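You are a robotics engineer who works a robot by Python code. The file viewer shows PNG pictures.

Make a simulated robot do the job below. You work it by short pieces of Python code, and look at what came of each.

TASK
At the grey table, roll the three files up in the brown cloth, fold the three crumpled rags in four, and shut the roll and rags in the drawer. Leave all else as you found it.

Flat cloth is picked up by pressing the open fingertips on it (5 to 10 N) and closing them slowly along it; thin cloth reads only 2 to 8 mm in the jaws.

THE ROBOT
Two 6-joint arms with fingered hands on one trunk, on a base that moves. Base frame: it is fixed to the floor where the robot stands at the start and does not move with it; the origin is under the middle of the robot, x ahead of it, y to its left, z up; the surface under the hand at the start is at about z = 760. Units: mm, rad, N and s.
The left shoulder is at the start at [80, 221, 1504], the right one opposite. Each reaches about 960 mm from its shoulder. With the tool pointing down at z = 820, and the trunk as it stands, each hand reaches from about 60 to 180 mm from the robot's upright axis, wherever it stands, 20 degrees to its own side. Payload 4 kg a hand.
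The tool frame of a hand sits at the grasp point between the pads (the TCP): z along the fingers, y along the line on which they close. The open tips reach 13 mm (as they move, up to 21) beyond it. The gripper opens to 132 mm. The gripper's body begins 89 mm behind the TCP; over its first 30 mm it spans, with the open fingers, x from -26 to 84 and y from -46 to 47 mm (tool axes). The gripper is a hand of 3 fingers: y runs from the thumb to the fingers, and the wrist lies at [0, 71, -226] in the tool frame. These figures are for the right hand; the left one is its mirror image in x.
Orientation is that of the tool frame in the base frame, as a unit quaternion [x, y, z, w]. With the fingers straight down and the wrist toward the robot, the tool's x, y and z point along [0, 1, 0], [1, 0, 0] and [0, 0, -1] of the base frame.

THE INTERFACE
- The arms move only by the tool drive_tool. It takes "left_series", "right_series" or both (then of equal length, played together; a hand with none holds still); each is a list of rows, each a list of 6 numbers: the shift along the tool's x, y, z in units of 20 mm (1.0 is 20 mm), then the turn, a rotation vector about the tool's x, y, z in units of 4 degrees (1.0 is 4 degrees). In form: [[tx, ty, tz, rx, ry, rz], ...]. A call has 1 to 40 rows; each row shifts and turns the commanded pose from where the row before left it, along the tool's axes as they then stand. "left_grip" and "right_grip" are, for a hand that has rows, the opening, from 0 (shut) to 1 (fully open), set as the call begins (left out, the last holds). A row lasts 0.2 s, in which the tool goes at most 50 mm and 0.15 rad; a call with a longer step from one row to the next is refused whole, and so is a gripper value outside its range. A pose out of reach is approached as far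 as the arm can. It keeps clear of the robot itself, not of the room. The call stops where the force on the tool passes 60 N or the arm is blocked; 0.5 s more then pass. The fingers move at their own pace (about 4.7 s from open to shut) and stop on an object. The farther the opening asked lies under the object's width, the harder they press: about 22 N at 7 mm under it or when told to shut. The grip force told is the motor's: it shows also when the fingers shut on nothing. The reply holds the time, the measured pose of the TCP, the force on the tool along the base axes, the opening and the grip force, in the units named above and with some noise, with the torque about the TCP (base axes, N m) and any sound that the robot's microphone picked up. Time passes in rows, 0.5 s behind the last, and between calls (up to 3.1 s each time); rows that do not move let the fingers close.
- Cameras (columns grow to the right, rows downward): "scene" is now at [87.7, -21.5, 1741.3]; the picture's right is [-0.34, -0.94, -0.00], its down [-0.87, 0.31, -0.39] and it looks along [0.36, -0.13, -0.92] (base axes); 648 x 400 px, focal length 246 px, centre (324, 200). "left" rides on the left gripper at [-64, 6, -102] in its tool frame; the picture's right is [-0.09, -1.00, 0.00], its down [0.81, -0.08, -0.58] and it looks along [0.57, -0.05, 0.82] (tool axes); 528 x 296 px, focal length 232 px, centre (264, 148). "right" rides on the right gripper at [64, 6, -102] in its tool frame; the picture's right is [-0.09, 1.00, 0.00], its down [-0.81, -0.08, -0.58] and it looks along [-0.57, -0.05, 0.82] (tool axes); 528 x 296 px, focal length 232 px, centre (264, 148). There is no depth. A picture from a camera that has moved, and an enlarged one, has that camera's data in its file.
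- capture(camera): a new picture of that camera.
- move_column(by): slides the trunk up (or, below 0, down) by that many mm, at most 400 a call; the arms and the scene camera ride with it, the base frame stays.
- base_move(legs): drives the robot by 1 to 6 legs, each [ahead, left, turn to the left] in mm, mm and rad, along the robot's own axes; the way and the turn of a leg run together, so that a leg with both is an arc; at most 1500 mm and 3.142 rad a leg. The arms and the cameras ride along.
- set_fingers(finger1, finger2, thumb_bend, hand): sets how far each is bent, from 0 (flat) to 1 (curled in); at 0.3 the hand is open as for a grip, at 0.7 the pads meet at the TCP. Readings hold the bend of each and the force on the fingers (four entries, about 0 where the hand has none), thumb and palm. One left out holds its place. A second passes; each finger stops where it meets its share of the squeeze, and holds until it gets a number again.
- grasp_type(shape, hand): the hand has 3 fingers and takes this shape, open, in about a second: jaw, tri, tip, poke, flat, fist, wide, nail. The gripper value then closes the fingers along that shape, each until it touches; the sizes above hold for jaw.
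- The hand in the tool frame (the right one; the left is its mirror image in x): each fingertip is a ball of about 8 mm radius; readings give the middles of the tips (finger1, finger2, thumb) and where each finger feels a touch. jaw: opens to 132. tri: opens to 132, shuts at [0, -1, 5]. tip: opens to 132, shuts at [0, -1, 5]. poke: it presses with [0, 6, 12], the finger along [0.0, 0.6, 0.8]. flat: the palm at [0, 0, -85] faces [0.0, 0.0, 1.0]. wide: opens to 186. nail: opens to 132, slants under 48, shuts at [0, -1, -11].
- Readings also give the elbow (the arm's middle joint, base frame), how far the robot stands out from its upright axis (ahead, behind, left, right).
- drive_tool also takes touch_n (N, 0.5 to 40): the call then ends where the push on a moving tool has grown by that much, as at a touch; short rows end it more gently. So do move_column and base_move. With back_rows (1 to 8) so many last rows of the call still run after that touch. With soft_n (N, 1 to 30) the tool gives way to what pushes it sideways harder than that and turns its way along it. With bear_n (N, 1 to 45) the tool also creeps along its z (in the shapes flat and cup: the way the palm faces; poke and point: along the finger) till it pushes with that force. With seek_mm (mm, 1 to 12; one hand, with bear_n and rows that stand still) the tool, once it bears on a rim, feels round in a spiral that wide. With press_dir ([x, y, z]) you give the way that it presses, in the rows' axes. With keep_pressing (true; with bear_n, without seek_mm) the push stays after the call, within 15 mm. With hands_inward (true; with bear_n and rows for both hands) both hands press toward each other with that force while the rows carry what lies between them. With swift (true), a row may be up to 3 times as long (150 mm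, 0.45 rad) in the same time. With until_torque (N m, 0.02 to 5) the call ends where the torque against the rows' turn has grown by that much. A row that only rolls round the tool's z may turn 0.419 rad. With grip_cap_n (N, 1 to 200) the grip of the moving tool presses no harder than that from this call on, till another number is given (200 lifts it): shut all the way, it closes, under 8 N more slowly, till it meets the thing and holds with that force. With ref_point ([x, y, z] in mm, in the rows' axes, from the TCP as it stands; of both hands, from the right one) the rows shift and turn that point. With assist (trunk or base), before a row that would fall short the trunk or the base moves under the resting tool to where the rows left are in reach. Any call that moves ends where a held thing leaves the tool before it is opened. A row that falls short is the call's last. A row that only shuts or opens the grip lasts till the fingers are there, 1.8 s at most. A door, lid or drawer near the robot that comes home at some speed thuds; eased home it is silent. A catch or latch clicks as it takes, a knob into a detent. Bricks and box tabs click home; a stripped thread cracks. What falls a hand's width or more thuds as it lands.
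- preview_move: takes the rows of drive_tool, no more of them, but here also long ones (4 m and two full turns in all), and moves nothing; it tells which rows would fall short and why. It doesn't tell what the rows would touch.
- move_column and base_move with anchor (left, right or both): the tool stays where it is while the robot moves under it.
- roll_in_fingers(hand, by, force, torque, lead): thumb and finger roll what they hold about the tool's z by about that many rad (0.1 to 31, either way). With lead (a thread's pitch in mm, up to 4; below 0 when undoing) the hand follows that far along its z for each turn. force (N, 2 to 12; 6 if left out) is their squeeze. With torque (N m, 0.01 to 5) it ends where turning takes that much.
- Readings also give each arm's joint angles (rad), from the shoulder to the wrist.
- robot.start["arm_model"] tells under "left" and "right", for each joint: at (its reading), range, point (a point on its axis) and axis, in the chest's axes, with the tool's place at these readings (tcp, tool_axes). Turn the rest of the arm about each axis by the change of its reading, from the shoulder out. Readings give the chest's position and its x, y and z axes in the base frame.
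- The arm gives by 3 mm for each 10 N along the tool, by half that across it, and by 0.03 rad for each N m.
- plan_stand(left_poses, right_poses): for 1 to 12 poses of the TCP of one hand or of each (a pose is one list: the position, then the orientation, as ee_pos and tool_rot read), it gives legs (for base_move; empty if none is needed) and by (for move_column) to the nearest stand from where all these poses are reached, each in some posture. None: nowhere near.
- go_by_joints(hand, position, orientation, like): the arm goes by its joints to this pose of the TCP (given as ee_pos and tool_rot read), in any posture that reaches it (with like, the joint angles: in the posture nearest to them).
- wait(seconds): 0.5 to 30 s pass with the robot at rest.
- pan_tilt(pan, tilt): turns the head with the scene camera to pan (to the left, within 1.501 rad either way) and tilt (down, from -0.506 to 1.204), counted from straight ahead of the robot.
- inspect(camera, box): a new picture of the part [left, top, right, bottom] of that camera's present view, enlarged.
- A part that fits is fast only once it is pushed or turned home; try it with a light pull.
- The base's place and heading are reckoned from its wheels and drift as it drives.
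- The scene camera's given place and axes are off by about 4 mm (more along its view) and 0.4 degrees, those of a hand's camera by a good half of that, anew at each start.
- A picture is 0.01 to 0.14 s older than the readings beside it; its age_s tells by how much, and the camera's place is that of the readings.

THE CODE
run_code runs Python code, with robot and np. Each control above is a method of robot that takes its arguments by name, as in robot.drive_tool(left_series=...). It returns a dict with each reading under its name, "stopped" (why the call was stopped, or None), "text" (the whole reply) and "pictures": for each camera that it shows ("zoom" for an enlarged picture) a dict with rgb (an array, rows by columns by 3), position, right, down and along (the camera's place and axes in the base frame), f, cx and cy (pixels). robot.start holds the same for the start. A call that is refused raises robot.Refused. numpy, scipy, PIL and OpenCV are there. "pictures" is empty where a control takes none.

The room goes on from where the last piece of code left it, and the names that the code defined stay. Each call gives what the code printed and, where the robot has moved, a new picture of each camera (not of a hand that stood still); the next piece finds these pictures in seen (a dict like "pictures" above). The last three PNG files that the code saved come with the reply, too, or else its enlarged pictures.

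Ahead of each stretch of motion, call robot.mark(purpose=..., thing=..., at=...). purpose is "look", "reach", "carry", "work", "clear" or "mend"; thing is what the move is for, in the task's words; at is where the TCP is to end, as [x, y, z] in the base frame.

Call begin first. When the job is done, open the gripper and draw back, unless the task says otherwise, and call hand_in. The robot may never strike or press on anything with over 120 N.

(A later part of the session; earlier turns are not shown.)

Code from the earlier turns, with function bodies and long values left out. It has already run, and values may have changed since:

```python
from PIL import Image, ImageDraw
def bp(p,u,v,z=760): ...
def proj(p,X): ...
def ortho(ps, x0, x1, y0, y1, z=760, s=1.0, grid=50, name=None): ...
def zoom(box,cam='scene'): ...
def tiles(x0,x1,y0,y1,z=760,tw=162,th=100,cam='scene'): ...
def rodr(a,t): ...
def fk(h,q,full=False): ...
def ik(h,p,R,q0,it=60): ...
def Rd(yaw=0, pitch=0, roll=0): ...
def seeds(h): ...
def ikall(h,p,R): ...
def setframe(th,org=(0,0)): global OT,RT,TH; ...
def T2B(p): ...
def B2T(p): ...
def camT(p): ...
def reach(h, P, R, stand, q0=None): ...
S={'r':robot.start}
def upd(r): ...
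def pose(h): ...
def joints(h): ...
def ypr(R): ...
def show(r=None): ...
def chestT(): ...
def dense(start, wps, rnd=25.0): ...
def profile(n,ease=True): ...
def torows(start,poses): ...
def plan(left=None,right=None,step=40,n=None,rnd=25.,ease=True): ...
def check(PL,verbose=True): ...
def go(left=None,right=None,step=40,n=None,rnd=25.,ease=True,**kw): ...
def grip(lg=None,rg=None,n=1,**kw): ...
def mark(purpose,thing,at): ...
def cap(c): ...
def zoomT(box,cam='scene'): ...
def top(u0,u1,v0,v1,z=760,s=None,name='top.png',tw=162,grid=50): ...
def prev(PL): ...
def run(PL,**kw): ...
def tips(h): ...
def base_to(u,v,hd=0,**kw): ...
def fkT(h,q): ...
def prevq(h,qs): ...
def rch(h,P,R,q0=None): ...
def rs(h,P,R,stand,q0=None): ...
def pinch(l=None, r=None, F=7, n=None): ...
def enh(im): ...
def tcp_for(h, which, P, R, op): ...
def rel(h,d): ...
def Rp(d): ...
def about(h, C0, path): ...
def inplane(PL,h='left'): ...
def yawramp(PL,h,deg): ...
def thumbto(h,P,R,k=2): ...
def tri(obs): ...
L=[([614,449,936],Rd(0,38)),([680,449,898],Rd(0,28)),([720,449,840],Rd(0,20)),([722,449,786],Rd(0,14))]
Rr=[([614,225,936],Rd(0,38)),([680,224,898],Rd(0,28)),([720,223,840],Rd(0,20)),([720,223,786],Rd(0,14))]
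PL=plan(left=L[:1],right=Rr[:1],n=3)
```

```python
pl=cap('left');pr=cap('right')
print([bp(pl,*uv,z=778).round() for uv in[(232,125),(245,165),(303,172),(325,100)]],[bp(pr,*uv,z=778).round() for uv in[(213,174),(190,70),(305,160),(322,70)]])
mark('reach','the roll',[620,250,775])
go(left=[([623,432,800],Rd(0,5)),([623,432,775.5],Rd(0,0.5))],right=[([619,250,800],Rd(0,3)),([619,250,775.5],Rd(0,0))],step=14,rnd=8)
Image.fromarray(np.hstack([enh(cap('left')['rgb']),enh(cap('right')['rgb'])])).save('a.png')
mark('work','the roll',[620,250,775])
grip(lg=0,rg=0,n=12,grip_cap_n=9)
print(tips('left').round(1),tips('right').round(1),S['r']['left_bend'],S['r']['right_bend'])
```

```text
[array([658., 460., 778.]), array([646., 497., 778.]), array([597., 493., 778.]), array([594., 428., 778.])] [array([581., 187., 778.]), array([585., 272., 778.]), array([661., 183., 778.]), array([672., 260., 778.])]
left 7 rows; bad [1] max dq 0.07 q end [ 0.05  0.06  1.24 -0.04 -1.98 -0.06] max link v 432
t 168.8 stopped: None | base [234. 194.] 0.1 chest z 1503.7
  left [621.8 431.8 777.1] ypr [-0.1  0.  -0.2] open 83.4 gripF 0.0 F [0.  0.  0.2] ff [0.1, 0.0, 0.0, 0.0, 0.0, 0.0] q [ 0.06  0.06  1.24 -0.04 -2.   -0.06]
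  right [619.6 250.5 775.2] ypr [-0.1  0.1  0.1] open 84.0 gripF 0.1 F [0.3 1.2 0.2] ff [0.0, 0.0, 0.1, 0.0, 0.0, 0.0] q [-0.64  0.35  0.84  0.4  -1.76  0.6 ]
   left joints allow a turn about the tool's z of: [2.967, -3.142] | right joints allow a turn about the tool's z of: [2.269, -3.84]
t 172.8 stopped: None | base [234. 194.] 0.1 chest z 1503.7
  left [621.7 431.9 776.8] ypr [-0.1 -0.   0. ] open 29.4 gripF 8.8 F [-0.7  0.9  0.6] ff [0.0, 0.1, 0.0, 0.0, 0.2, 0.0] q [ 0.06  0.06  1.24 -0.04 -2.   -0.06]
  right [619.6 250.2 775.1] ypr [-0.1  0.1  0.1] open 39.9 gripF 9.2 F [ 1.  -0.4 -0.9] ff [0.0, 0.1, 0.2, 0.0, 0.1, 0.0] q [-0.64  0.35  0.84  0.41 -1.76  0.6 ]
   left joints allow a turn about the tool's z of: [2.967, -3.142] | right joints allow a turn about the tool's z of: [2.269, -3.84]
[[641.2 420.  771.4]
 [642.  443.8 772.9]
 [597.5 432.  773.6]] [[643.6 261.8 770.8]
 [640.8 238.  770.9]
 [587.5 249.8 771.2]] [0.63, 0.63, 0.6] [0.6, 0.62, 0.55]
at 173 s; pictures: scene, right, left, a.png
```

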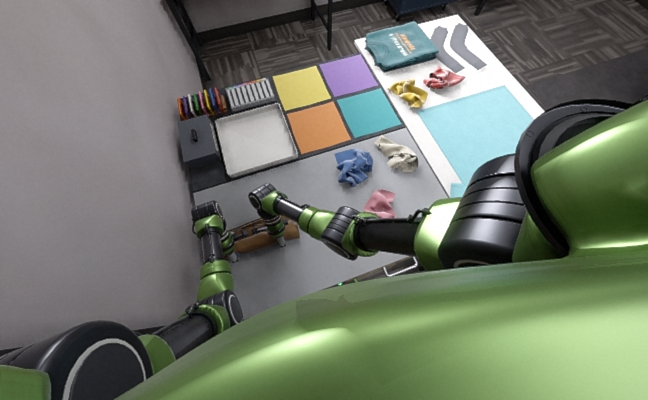

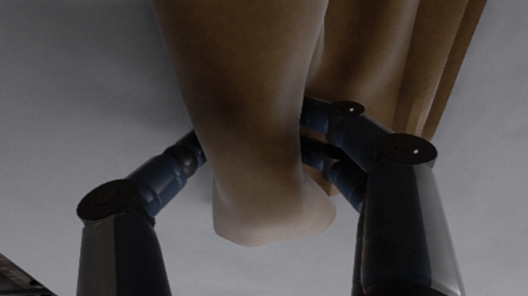

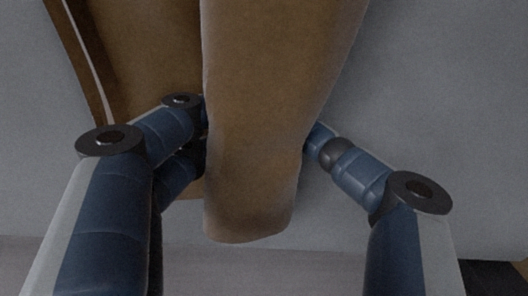

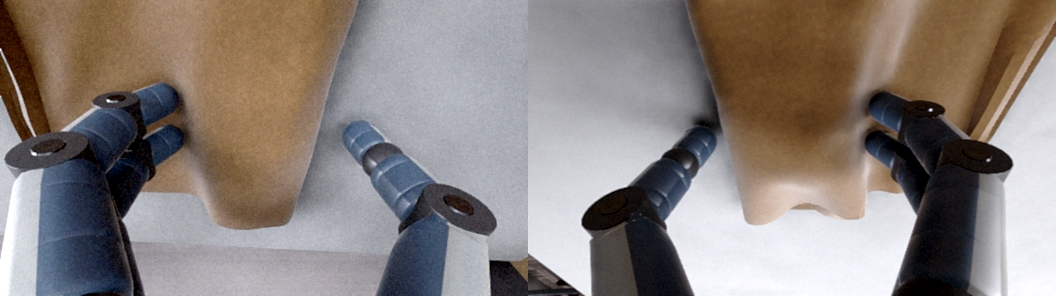

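```python
def about_tip(h,k,path):
    p,R=pose(h);t=tips(h);c0=t[2] if k=='t' else t[:2].mean(0)
    return [(c0+np.array([du,0,dz])+Rp(d)@(p-c0),Rp(d)@R) for du,dz,d in path]
path=[(4,2,20),(12,1,55)]
PL=plan(left=about_tip('left','t',[(a,b-1.5,c) for a,b,c in path]),right=about_tip('right','t',path),step=26,rnd=10)
mark('work','the roll',PL['right'][-1][0])
run(PL)
print(tips('left').round(1),tips('right').round(1),S['r']['left_bend'],S['r']['right_bend'])
top(520,800,150,530,z=785,tw=108,grid=20,s=2.6);
```

```text
t 176.3 stopped: None | base [234. 194.] 0.1 chest z 1503.7
  left [620.6 431.9 795.2] ypr [-0.  55.   0.3] open 23.5 gripF 8.9 F [ 1.9 -1.4 -3.8] ff [0.0, 0.1, 0.0, 0.0, 0.6, 0.0] q [ 0.13 -0.47  1.64  0.04 -0.91 -0.15]
  right [614.  250.1 801. ] ypr [ 0.1 55.1  0.3] open 39.3 gripF 8.6 F [ 0.5 -1.2 -2. ] ff [0.0, 0.0, 0.0, 0.0, 0.3, 0.0] q [-1.06 -0.09  1.35 -0.25 -1.15  1.15]
   left joints allow a turn about the tool's z of: [2.793, -0.175] | right joints allow a turn about the tool's z of: [1.222, -4.538]
[[634.1 420.3 806.2]
 [634.1 443.7 806.5]
 [610.8 431.6 775.2]] [[631.9 261.8 816.8]
 [629.7 237.9 816. ]
 [598.1 249.7 772.1]] [0.64, 0.64, 0.62] [0.61, 0.62, 0.55]
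at 176 s; pictures: scene, right, left, top.png
```

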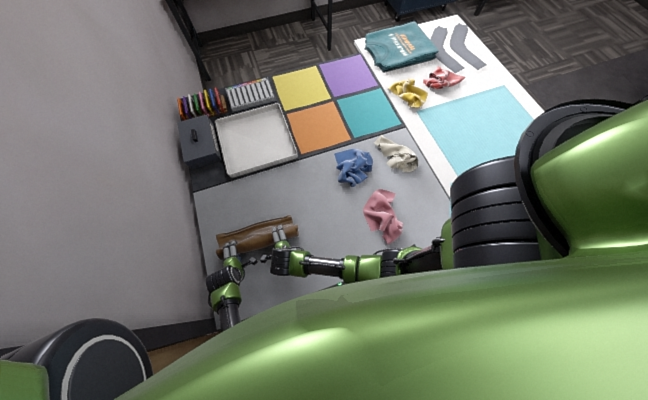

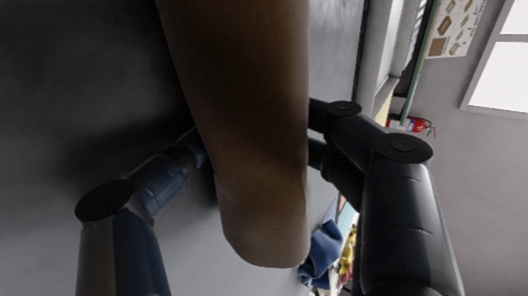

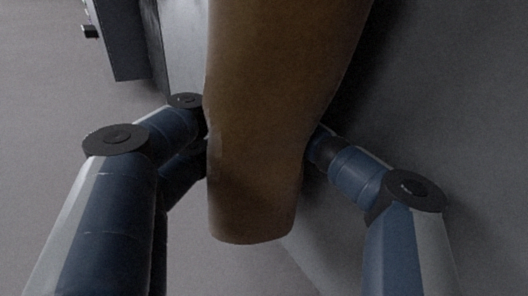

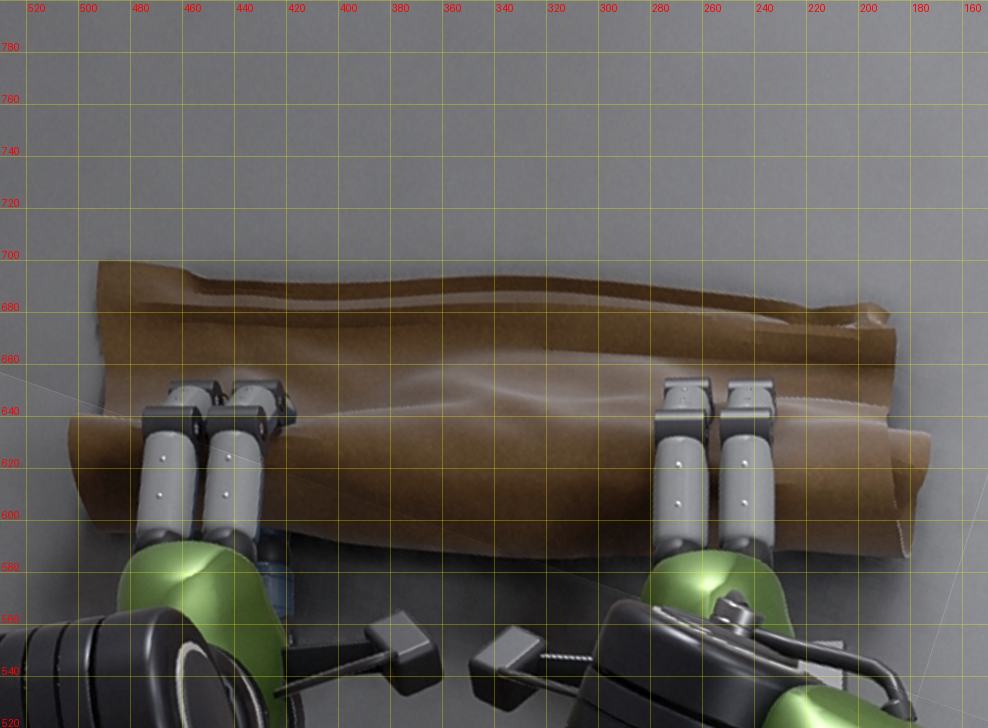

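```python
path=[(0,46,0),(14,36,2),(60,5,5),(72,1,5)]
PL=plan(left=about_tip('left','t',[(a-4,b+(4 if i<2 else 0),c) for i,(a,b,c) in enumerate(path)]),right=about_tip('right','t',path),step=16,rnd=8)
mark('work','the roll',PL['right'][-1][0])
run(PL)
print(tips('left').round(1),tips('right').round(1),S['r']['left_bend'],S['r']['right_bend'])
top(520,800,150,530,z=785,tw=108,grid=20,s=2.6);
```

```text
t 179.1 stopped: None | base [234. 194.] 0.1 chest z 1503.7
  left [686.7 431.9 796.9] ypr [ 0.1 59.7  0.2] open 23.5 gripF 9.3 F [ 1.  -1.3 -3.3] ff [0.0, 0.0, 0.1, 0.0, 0.6, 0.1] q [ 0.1  -0.34  1.52  0.04 -0.84 -0.12]
  right [683.8 250.  803.1] ypr [-0.2 60.2  0.3] open 39.3 gripF 8.5 F [-0.2 -0.8 -2. ] ff [0.0, 0.0, 0.0, 0.1, 0.2, 0.0] q [-0.93  0.01  1.22 -0.33 -1.03  1.08]
   left joints allow a turn about the tool's z of: [2.793, -2.967] | right joints allow a turn about the tool's z of: [1.222, -1.92]
[[699.3 420.2 808.9]
 [699.2 443.6 809.3]
 [678.4 431.5 776.6]] [[699.8 261.8 818.6]
 [698.1 237.8 819.5]
 [670.6 249.8 772.9]] [0.64, 0.65, 0.62] [0.61, 0.62, 0.55]
at 179 s; pictures: scene, right, left, top.png
```

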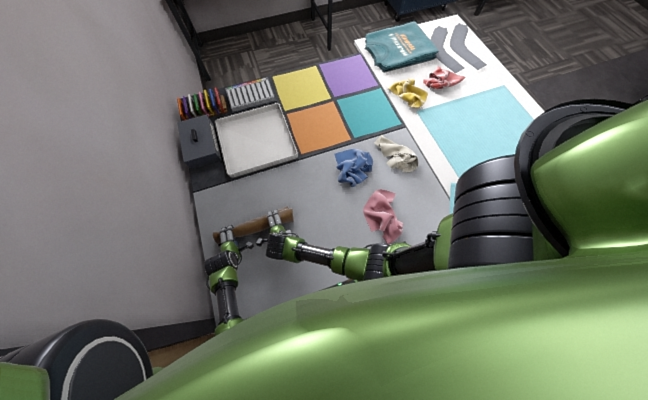

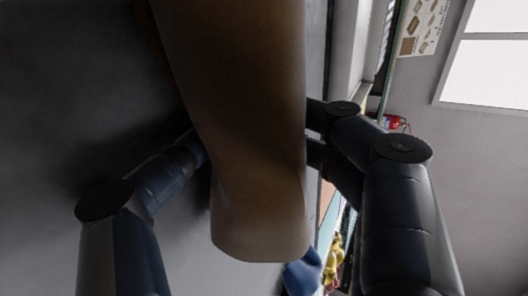

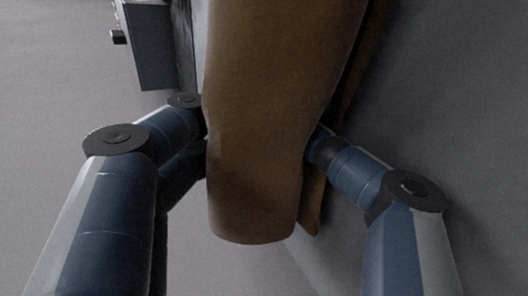

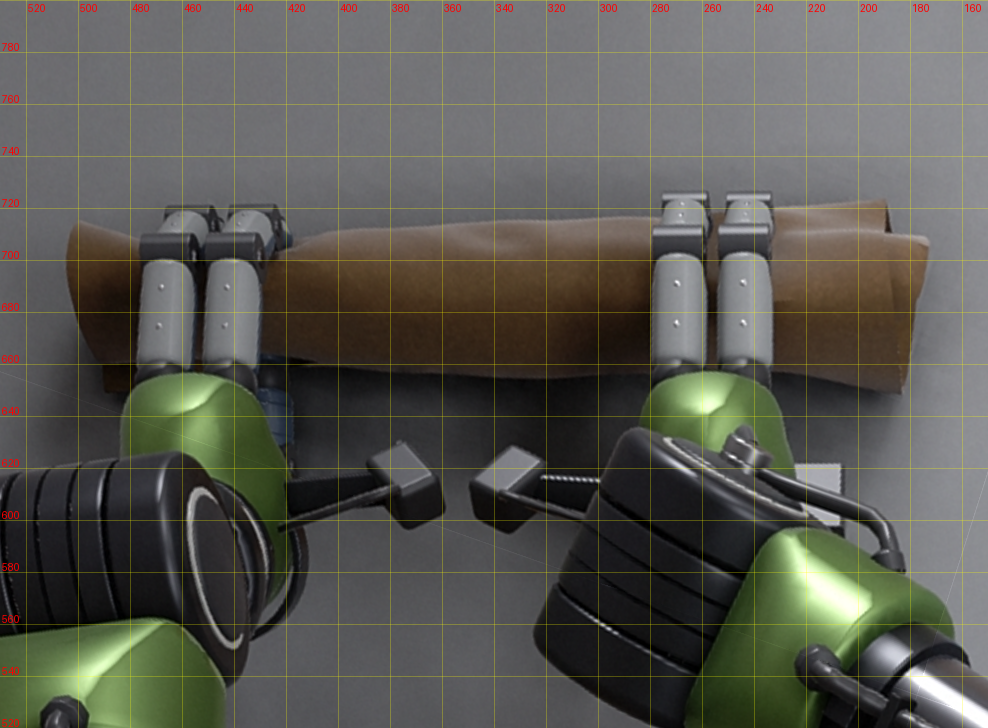

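```python
mark('work','the roll',[660,250,797])
def fposes(h,pts,v=None):
    v=pose(h)[0][1] if v is None else v
    return [(tcp_for(h,'f',[u,v,z],Rd(0,p),op),Rd(0,p)) for u,z,p,op in pts]
go(left=fposes('left',[(700,812,58,32),(692,802,40,32),(684,797,22,32)]),right=fposes('right',[(701,824,58,47),(694,814,40,47),(684,803,22,47)]),lg=32,rg=47,step=20,rnd=10)
print(tips('left').round(1),tips('right').round(1))
top(520,800,150,530,z=780,tw=108,grid=20,s=2.6);
```

```text
t 182.3 stopped: None | base [234. 194.] 0.1 chest z 1503.7
  left [659.3 432.  792.3] ypr [-0.2 22.2 -0.1] open 31.9 gripF 0.1 F [ 0.5 -0.9 -1. ] ff [0.0, 0.0, 0.1, 0.1, 0.0, 0.0] q [ 0.07 -0.11  1.5  -0.02 -1.7  -0.07]
  right [652.7 249.6 795.6] ypr [ 0.2 22.  -0. ] open 46.0 gripF 0.0 F [ 0.7 -0.5  0. ] ff [0.0, 0.0, 0.1, 0.0, 0.1, 0.0] q [-0.72  0.16  1.2   0.2  -1.6   0.7 ]
   left joints allow a turn about the tool's z of: [2.793, -2.967] | right joints allow a turn about the tool's z of: [1.92, -3.84]
[[683.7 419.6 796.6]
 [683.6 444.3 796.1]
 [637.  432.  778.9]] [[683.1 261.6 802.6]
 [683.7 237.8 802.6]
 [624.2 249.9 780.2]]
at 182 s; pictures: scene, right, left, top.png
```

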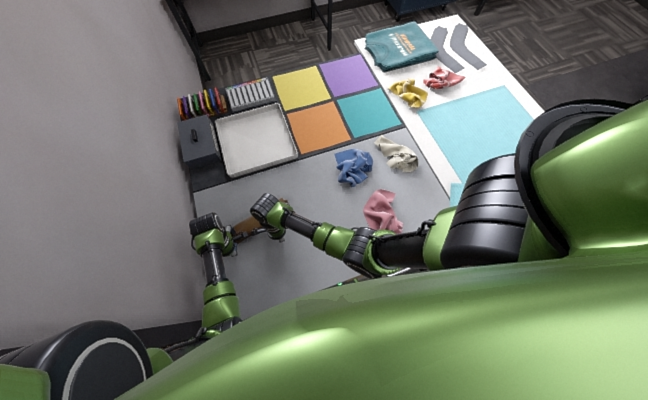

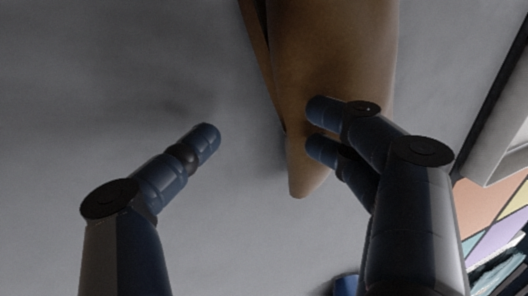

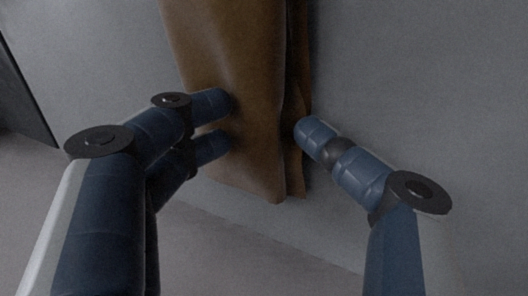

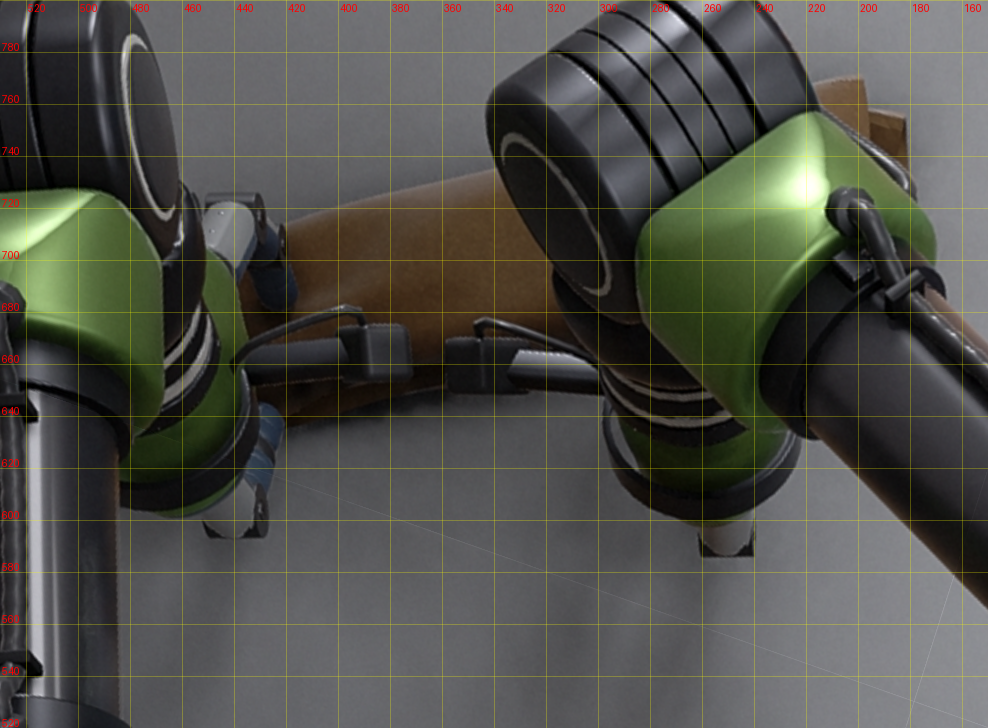

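```python
ortho([cap('scene'),cap('left'),cap('right')],600,800,160,520,z=778,s=3.3,grid=20,name='a.png');
```

```text
at 182 s; pictures: a.png
```

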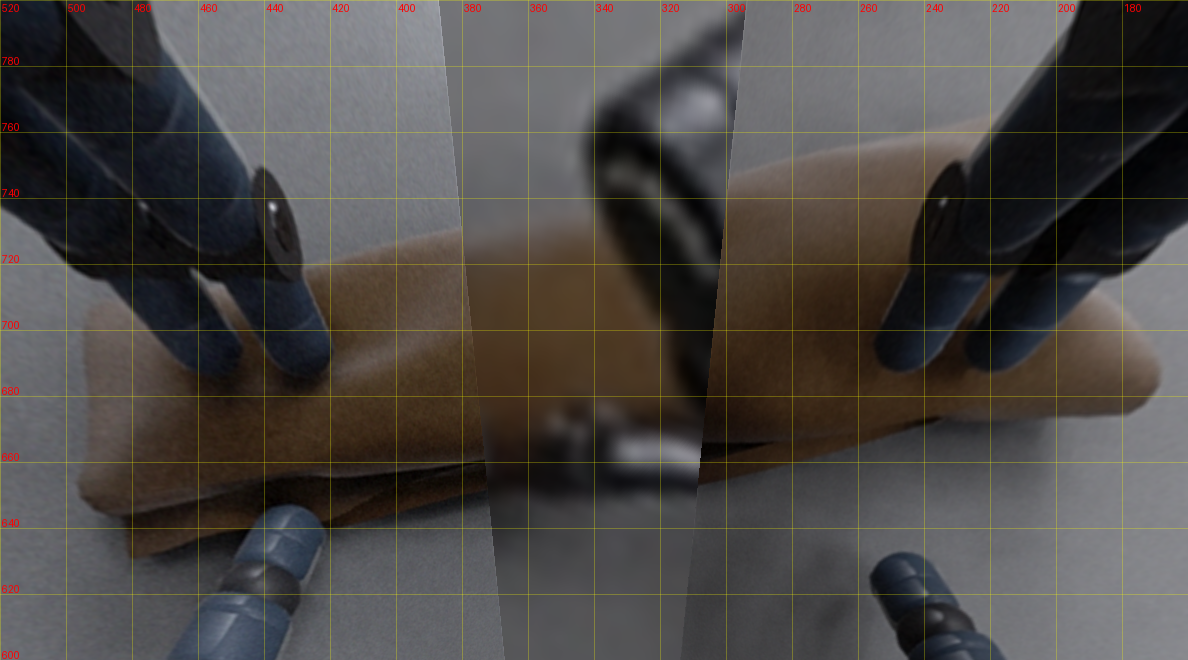

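```python
mark('clear','the roll',[600,245,835])
go(left=[([655,434,825],Rd(0,26)),([610,438,835],Rd(0,32))],right=[([650,248,828],Rd(0,26)),([600,240,835],Rd(0,32))],step=26,rnd=15,grip_cap_n=200)
top(600,820,150,530,z=775,tw=108,grid=20,s=3.2)
c=proj(cap('scene'),[720,190,775]);a=zoomT([c[0]-20,c[1]-14,c[0]+20,c[1]+14]);Image.fromarray(enh(a['rgb'])).save('a.png')
```

```text
t 183.8 stopped: None | base [234. 194.] 0.1 chest z 1503.7
  left [610.7 437.6 834.5] ypr [-0.4 32.   0.3] open 31.9 gripF 0.1 F [ 1.  -1.1 -1.8] ff [0.0, 0.1, 0.1, 0.0, 0.1, 0.0] q [ 0.11 -0.36  1.82 -0.02 -1.6  -0.12]
  right [599.8 239.9 835.6] ypr [-0.2 32.   0.2] open 46.0 gripF 0.1 F [ 0.4 -0.2 -0.1] ff [0.0, 0.1, 0.0, 0.1, 0.0, 0.1] q [-0.88 -0.06  1.56  0.11 -1.58  0.88]
   left joints allow a turn about the tool's z of: [2.793, -1.396] | right joints allow a turn about the tool's z of: [1.745, -4.014]
at 184 s; pictures: scene, right, left, top.png, a.png
```

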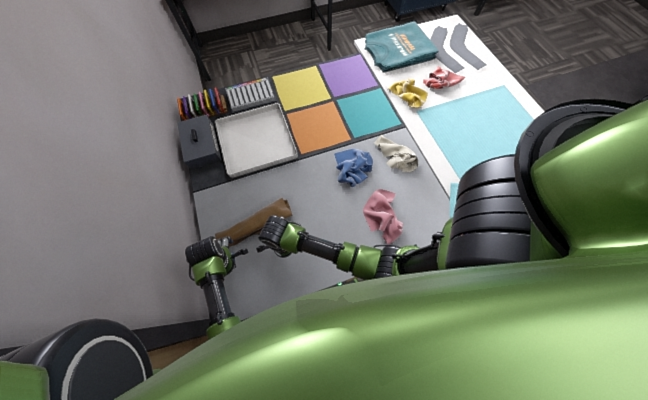

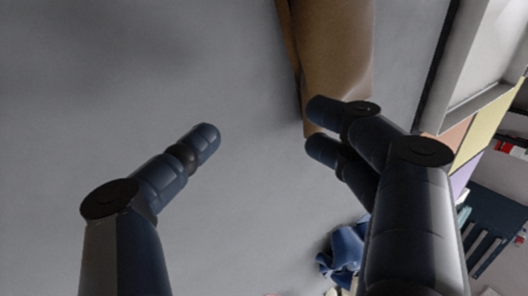

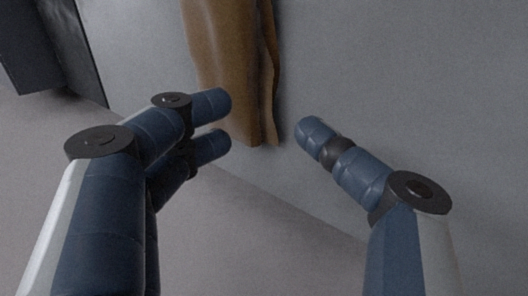

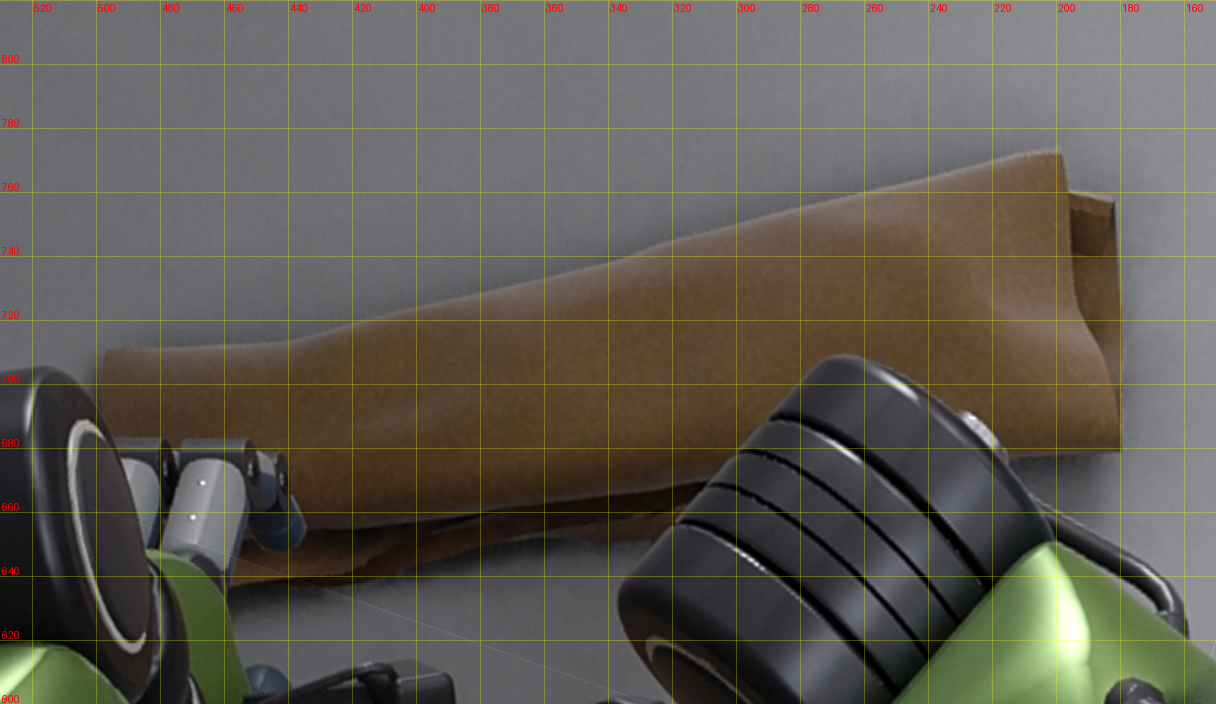

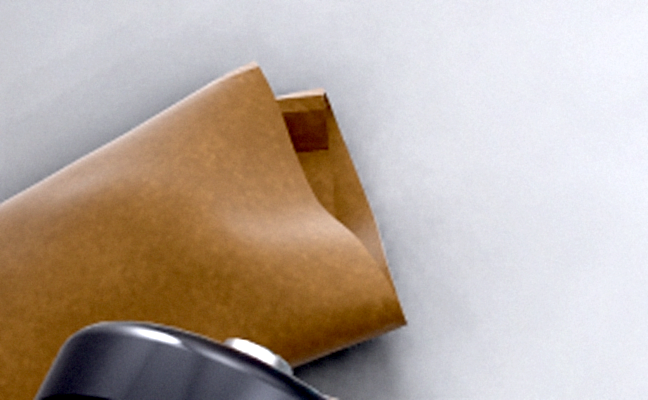

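```python
Rs=Rd(9,28)
mark('mend','the roll',[790,270,803])
go(left=[([664,430,835],Rs),([668,430,810],Rs)],right=[([700,248,835],Rs),([706,248,810],Rs)],lg=0,rg=0,step=26,rnd=12)
pd=[float(x) for x in Rs.T@[0,0,-1]]
grip(lg=0,rg=0,n=5,bear_n=3,press_dir=pd)
d=np.array([np.cos(np.radians(9)),np.sin(np.radians(9)),0])
go(left=[(rel('left',d*84),None)],right=[(rel('right',d*90),None)],n=18,ease=False,bear_n=3,press_dir=pd)
top(600,860,150,530,z=770,tw=108,grid=20,s=3);
```

```text
t 186.0 stopped: None | base [234. 194.] 0.1 chest z 1503.7
  left [667.9 430.4 810.1] ypr [ 9.3 28.2 -0.2] open 0.0 gripF 22.2 F [ 0.9 -0.8 -0.6] ff [0.0, 0.0, 0.1, 0.0, 0.0, 0.0] q [ 0.04 -0.16  1.6   0.03 -1.64  0.12]
  right [706.2 248.5 809.4] ypr [ 9.  28.3 -0.3] open 0.0 gripF 0.2 F [-0.3 -0.1  0.3] ff [0.0, 0.0, 0.1, 0.0, 0.0, 0.0] q [-0.67  0.2   1.18  0.1  -1.56  0.51]
   left joints allow a turn about the tool's z of: [3.142, -2.793] | right joints allow a turn about the tool's z of: [2.094, -3.665]
t 187.5 stopped: None | base [234. 194.] 0.1 chest z 1503.7
  left [667.4 429.9 804.2] ypr [ 9.3 28.2 -0.2] open 0.0 gripF 22.0 F [ 0.8 -1.  -1.2] ff [0.0, 0.0, 0.1, 0.0, 0.1, 0.0] q [ 0.04 -0.16  1.58  0.03 -1.62  0.12]
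  right [706.5 248.6 805.3] ypr [ 9.  28.3 -0.3] open 0.0 gripF 21.9 F [-0.1 -0.1  0.9] ff [0.1, 0.0, 0.1, 0.0, 0.1, 0.0] q [-0.67  0.21  1.16  0.1  -1.54  0.51]
   left joints allow a turn about the tool's z of: [3.142, -2.793] | right joints allow a turn about the tool's z of: [2.094, -3.665]
t 191.8 stopped: None | base [234. 194.] 0.1 chest z 1503.7
  left [750.5 443.4 784. ] ypr [ 9.3 28.2 -0.2] open 0.0 gripF 22.2 F [ 0.3 -0.8 -1.3] ff [0.0, 0.0, 0.0, 0.0, 0.0, 0.0] q [ 0.07  0.08  1.26  0.02 -1.54  0.09]
  right [795.9 262.8 789. ] ypr [ 9.  28.3 -0.3] open 0.0 gripF 22.2 F [ 0.5 -0.1  0.2] ff [0.0, 0.1, 0.1, 0.0, 0.0, 0.0] q [-0.58  0.56  0.56  0.08 -1.31  0.4 ]
   left joints allow a turn about the tool's z of: [3.142, -2.793] | right joints allow a turn about the tool's z of: [4.887, -0.698]
at 192 s; pictures: scene, right, left, top.png
```

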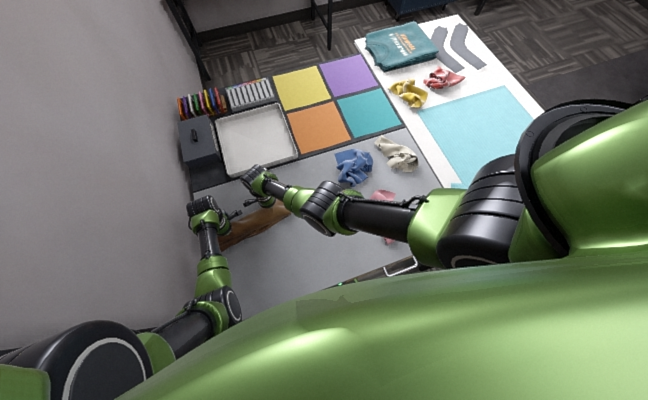

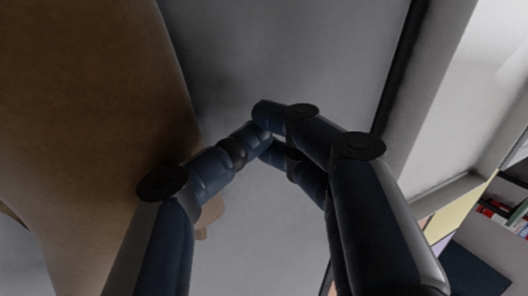

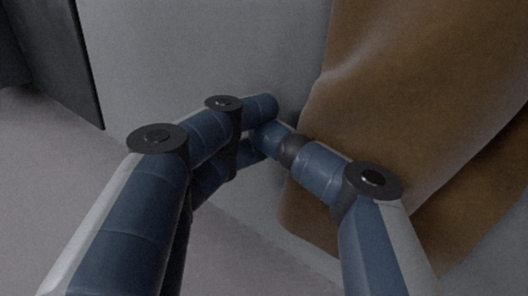

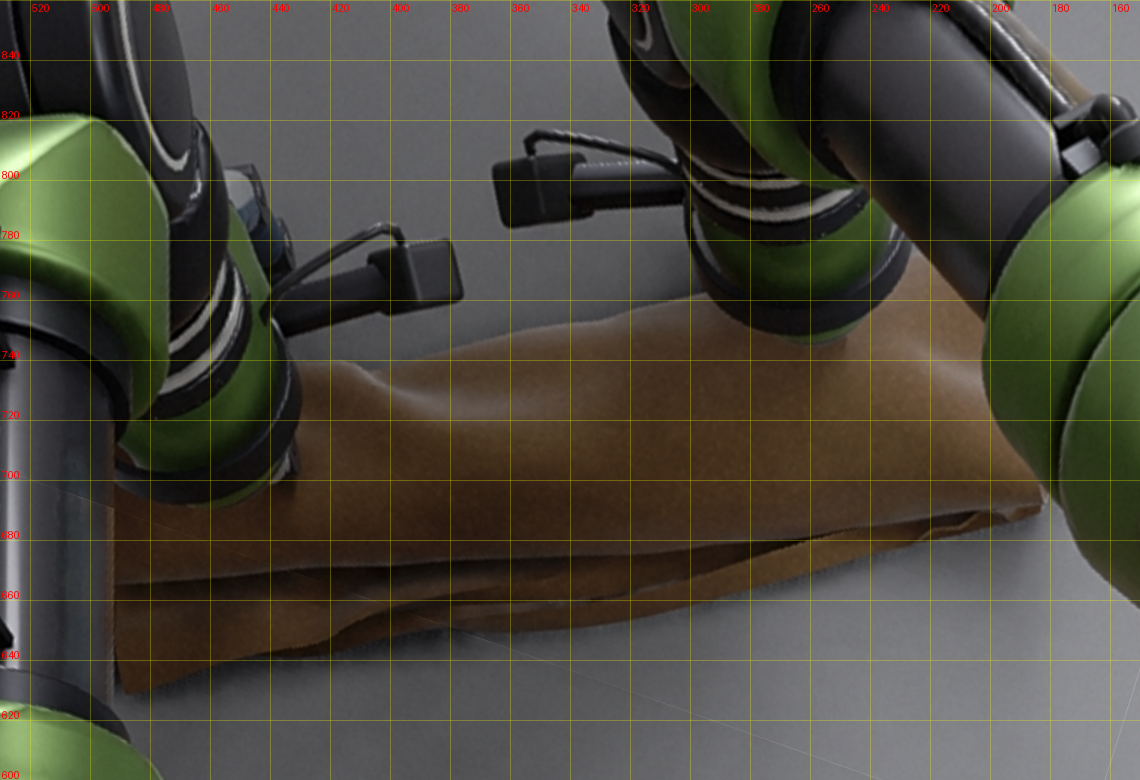

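```python
mark('mend','the roll',[800,265,797])
go(left=[([752,443,815],Rs),([692,433,818],Rs),([692,433,804],Rs)],right=[([795,263,815],Rs),([720,250,818],Rs),([720,250,804],Rs)],step=26,rnd=12)
go(left=[(rel('left',[0,0,-14]),None)],right=[(rel('right',[0,0,-14]),None)],n=5,ease=False,touch_n=3)
grip(lg=0,rg=0,n=6,bear_n=5,press_dir=pd)
print(tips('left').round(1),tips('right').round(1))
```

```text
t 193.9 stopped: None | base [234. 194.] 0.1 chest z 1503.7
  left [691.8 433.3 804.4] ypr [ 9.2 27.8  0.2] open 0.0 gripF 22.2 F [ 0.5 -0.9 -1.2] ff [0.0, 0.0, 0.0, 0.0, 0.1, 0.0] q [ 0.04 -0.09  1.51  0.02 -1.63  0.11]
  right [719.  249.3 805.2] ypr [ 9.3 27.8 -0. ] open 0.0 gripF 21.5 F [0.7 0.6 1.2] ff [0.0, 0.0, 0.0, 0.1, 0.0, 0.1] q [-0.65  0.24  1.11  0.1  -1.54  0.48]
   left joints allow a turn about the tool's z of: [5.76, -5.76] | right joints allow a turn about the tool's z of: [2.269, -3.665]
t 195.3 stopped: stopped in row 4 (right hand): the force on the tool changed by as much as was asked; the commanded pose now lies on the row's line, as far along as the tool got | base [234. 194.] 0.1 chest z 1503.6
  left [691.7 432.8 799.9] ypr [ 9.2 27.8  0.2] open 0.0 gripF 22.1 F [ 0.2  0.1 -0.3] ff [0.1, 0.1, 0.0, 0.1, 0.0, 0.0] q [ 0.04 -0.09  1.5   0.02 -1.62  0.11]
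  right [719.4 250.  801.2] ypr [ 9.3 27.8 -0. ] open 0.0 gripF 22.4 F [0.  0.5 0.3] ff [0.1, 0.1, 0.0, 0.1, 0.0, 0.0] q [-0.65  0.25  1.09  0.1  -1.53  0.48]
   left joints allow a turn about the tool's z of: [3.142, -2.793] | right joints allow a turn about the tool's z of: [2.269, -3.665] | stopped in row 4 (right hand): the force on the tool changed by as much as was asked; the commanded pose now lies on the row's line, as far along as the tool got
t 196.8 stopped: None | base [234. 194.] 0.1 chest z 1503.8
  left [692.  432.8 796.6] ypr [ 9.3 28.  -0. ] open 0.0 gripF 21.9 F [0.6 0.1 5.5] ff [0.0, 0.0, 0.0, 0.0, 0.0, 0.1] q [ 0.04 -0.09  1.48  0.02 -1.6   0.11]
  right [719.3 250.  798.8] ypr [ 9.3 27.8 -0. ] open 0.0 gripF 22.2 F [0.5 0.5 4.9] ff [0.0, 0.0, 0.0, 0.0, 0.0, 0.0] q [-0.65  0.26  1.07  0.1  -1.52  0.47]
   left joints allow a turn about the tool's z of: [3.142, -2.793] | right joints allow a turn about the tool's z of: [2.269, -3.665]
[[696.9 421.2 793.5]
 [693.9 445.1 794.2]
 [691.5 432.7 793.9]] [[721.2 262.2 796.1]
 [725.1 238.5 794.5]
 [722.2 251.1 797.7]]
at 197 s; pictures: scene, right, left
```

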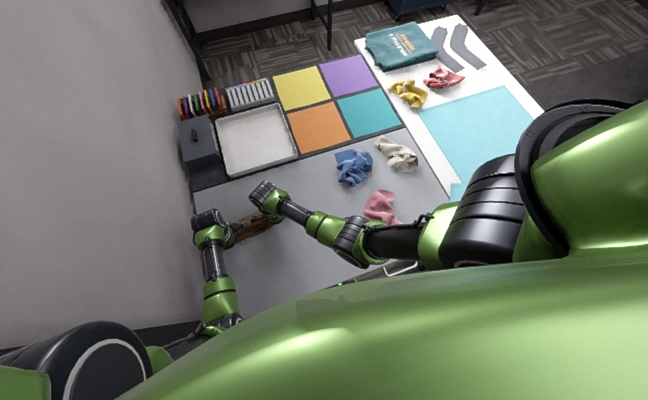

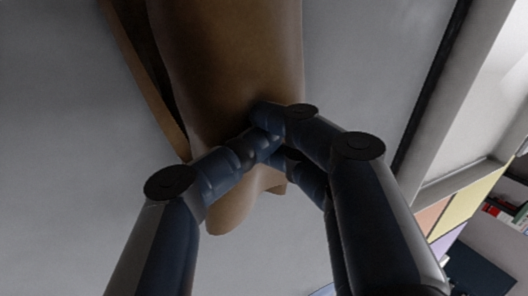

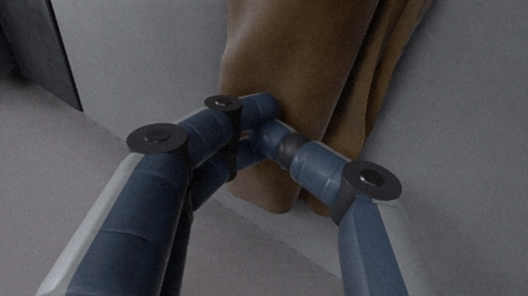

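```python
go(left=[(rel('left',d*60),None)],right=[(rel('right',d*84),None)],n=22,ease=False,bear_n=5,press_dir=pd)
top(600,860,150,530,z=770,tw=108,grid=20,s=3);
```

```text
t 201.8 stopped: None | base [234. 194.] 0.1 chest z 1503.7
  left [751.4 442.9 784.1] ypr [ 9.2 27.7  0.1] open 0.0 gripF 22.0 F [-0.3 -0.1  0.7] ff [0.0, 0.1, 0.1, 0.0, 0.0, 0.1] q [ 0.06  0.09  1.25  0.02 -1.55  0.09]
  right [803.3 263.2 782.3] ypr [ 9.2 27.8 -0. ] open 0.0 gripF 21.6 F [-0.4 -0.2 -0.2] ff [0.0, 0.0, 0.0, 0.0, 0.0, 0.0] q [-0.57  0.67  0.32  0.09 -1.19  0.37]
   left joints allow a turn about the tool's z of: [3.142, -2.793] | right joints allow a turn about the tool's z of: [2.269, 0.0]
at 202 s; pictures: scene, right, left, top.png
```

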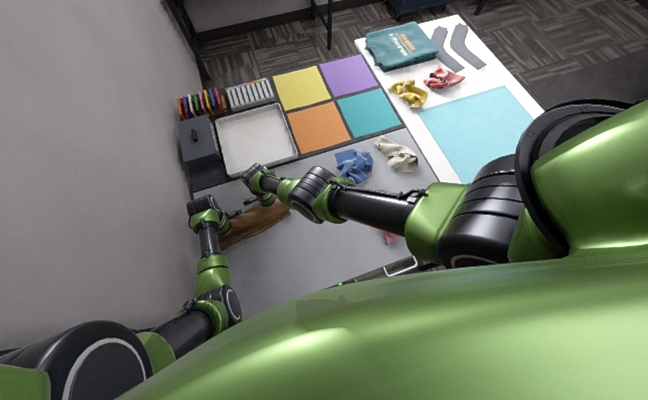

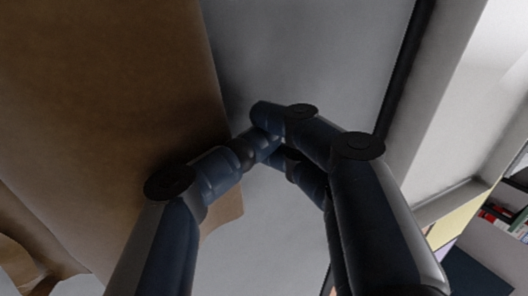

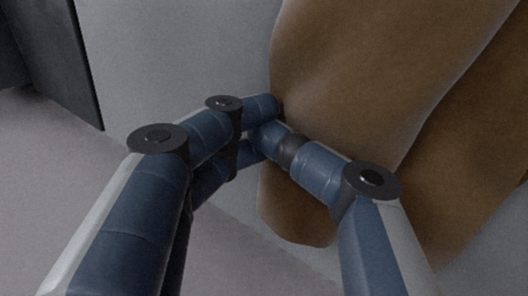

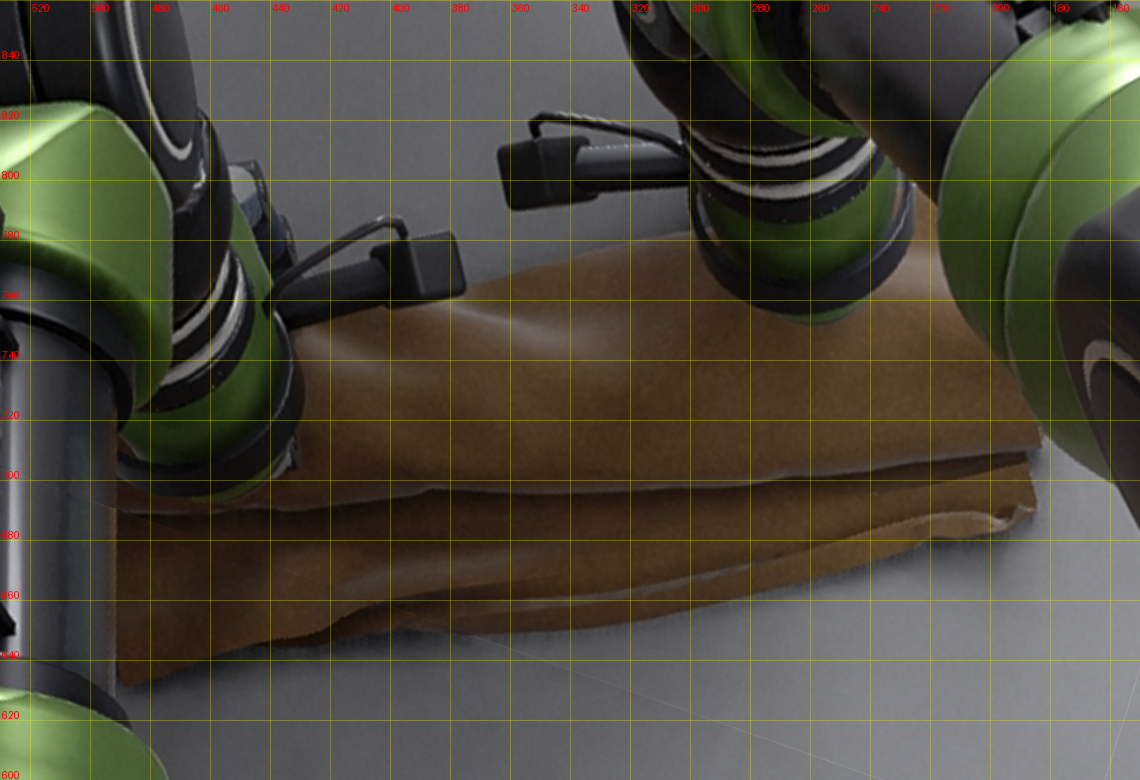

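```python
Rs=Rd(9,0)
mark('mend','the outer edge of the brown cloth',[676,268,775])
PL=plan(left=[([752,445,818],Rd(9,26)),([664,462,818],Rd(9,8)),([660,462,777],Rs)],right=[([796,263,820],Rd(9,28)),([678,266,818],Rd(9,7)),([675,266,777],Rs)],step=28,rnd=15)
run(PL,lg=27,rg=24)
Image.fromarray(np.hstack([enh(cap('left')['rgb']),enh(cap('right')['rgb'])])).save('a.png')
pinch(l=27,r=24)
go(left=[([660,458,803],Rd(9,7))],right=[([675,272,803],Rd(9,6))],n=4)
```

```text
Traceback (most recent call last):
  File "code73", line 5, in <module>
    run(PL,lg=27,rg=24)
    ~~~^^^^^^^^^^^^^^^^
  File "code11", line 9, in run
    if b: raise RuntimeError(str(b))
          ^^^^^^^^^^^^^^^^^^^^^^^^^^
RuntimeError: ['right hand would fall short: row 9 (row 9: the arm is stretched; short by 6.0 mm and 0.017 rad; the last pose is in reach with the trunk moved by -50.0 mm; with assist the robot looks for a place from which the rows are in reach)']
at 202 s; pictures: scene
```

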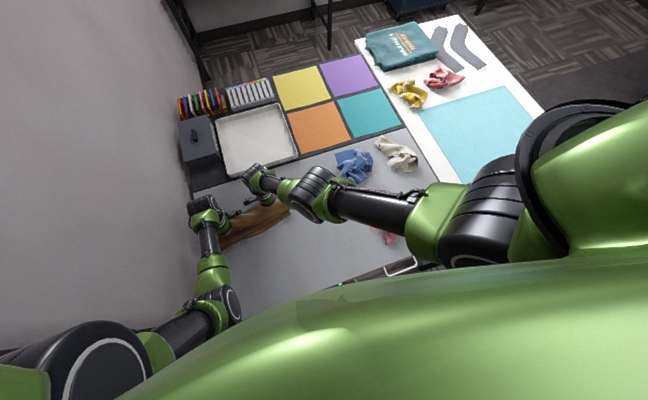

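```python
go(left=[([752,445,818],Rd(9,26)),([628,462,820],Rd(9,10))],right=[([796,263,820],Rd(9,28)),([642,266,820],Rd(9,8))],step=32,rnd=15,lg=27,rg=24)
r=upd(robot.base_move(legs=[[35,0,0]]));show()
ortho([cap('scene'),cap('left'),cap('right')],600,760,200,520,z=765,s=3.6,grid=20,name='a.png');
```

```text
t 207.2 stopped: None | base [234. 194.] 0.1 chest z 1503.7
  left [627.8 461.9 819.7] ypr [ 8.7 10.   0. ] open 25.4 gripF 0.0 F [0.2 0.7 0.4] ff [0.1, 0.0, 0.0, 0.1, 0.1, 0.1] q [ 0.16 -0.07  1.54 -0.01 -1.99 -0.01]
  right [641.7 266.3 821.3] ypr [8.9 7.9 0.2] open 22.7 gripF 0.0 F [-0.3  0.1 -0.8] ff [0.0, 0.1, 0.1, 0.0, 0.0, 0.0] q [-0.69  0.29  1.09  0.29 -1.86  0.55]
   left joints allow a turn about the tool's z of: [2.967, -2.967] | right joints allow a turn about the tool's z of: [2.443, -3.665]
t 209.1 stopped: None | base [268. 188.] 0.2 chest z 1503.7
  left [660.  462.3 820.2] ypr [ 8.7 10.   0. ] open 25.4 gripF 0.1 F [-0.1  0.7  0.1] ff [0.0, 0.0, 0.0, 0.0, 0.0, 0.1] q [ 0.16 -0.07  1.54 -0.01 -1.99 -0.01]
  right [673.9 266.4 822. ] ypr [9.1 7.9 0.2] open 22.7 gripF 0.1 F [ 0.1  0.6 -1.1] ff [0.0, 0.0, 0.0, 0.1, 0.0, 0.0] q [-0.69  0.29  1.1   0.29 -1.87  0.55]
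at 209 s; pictures: scene, right, left, a.png
```

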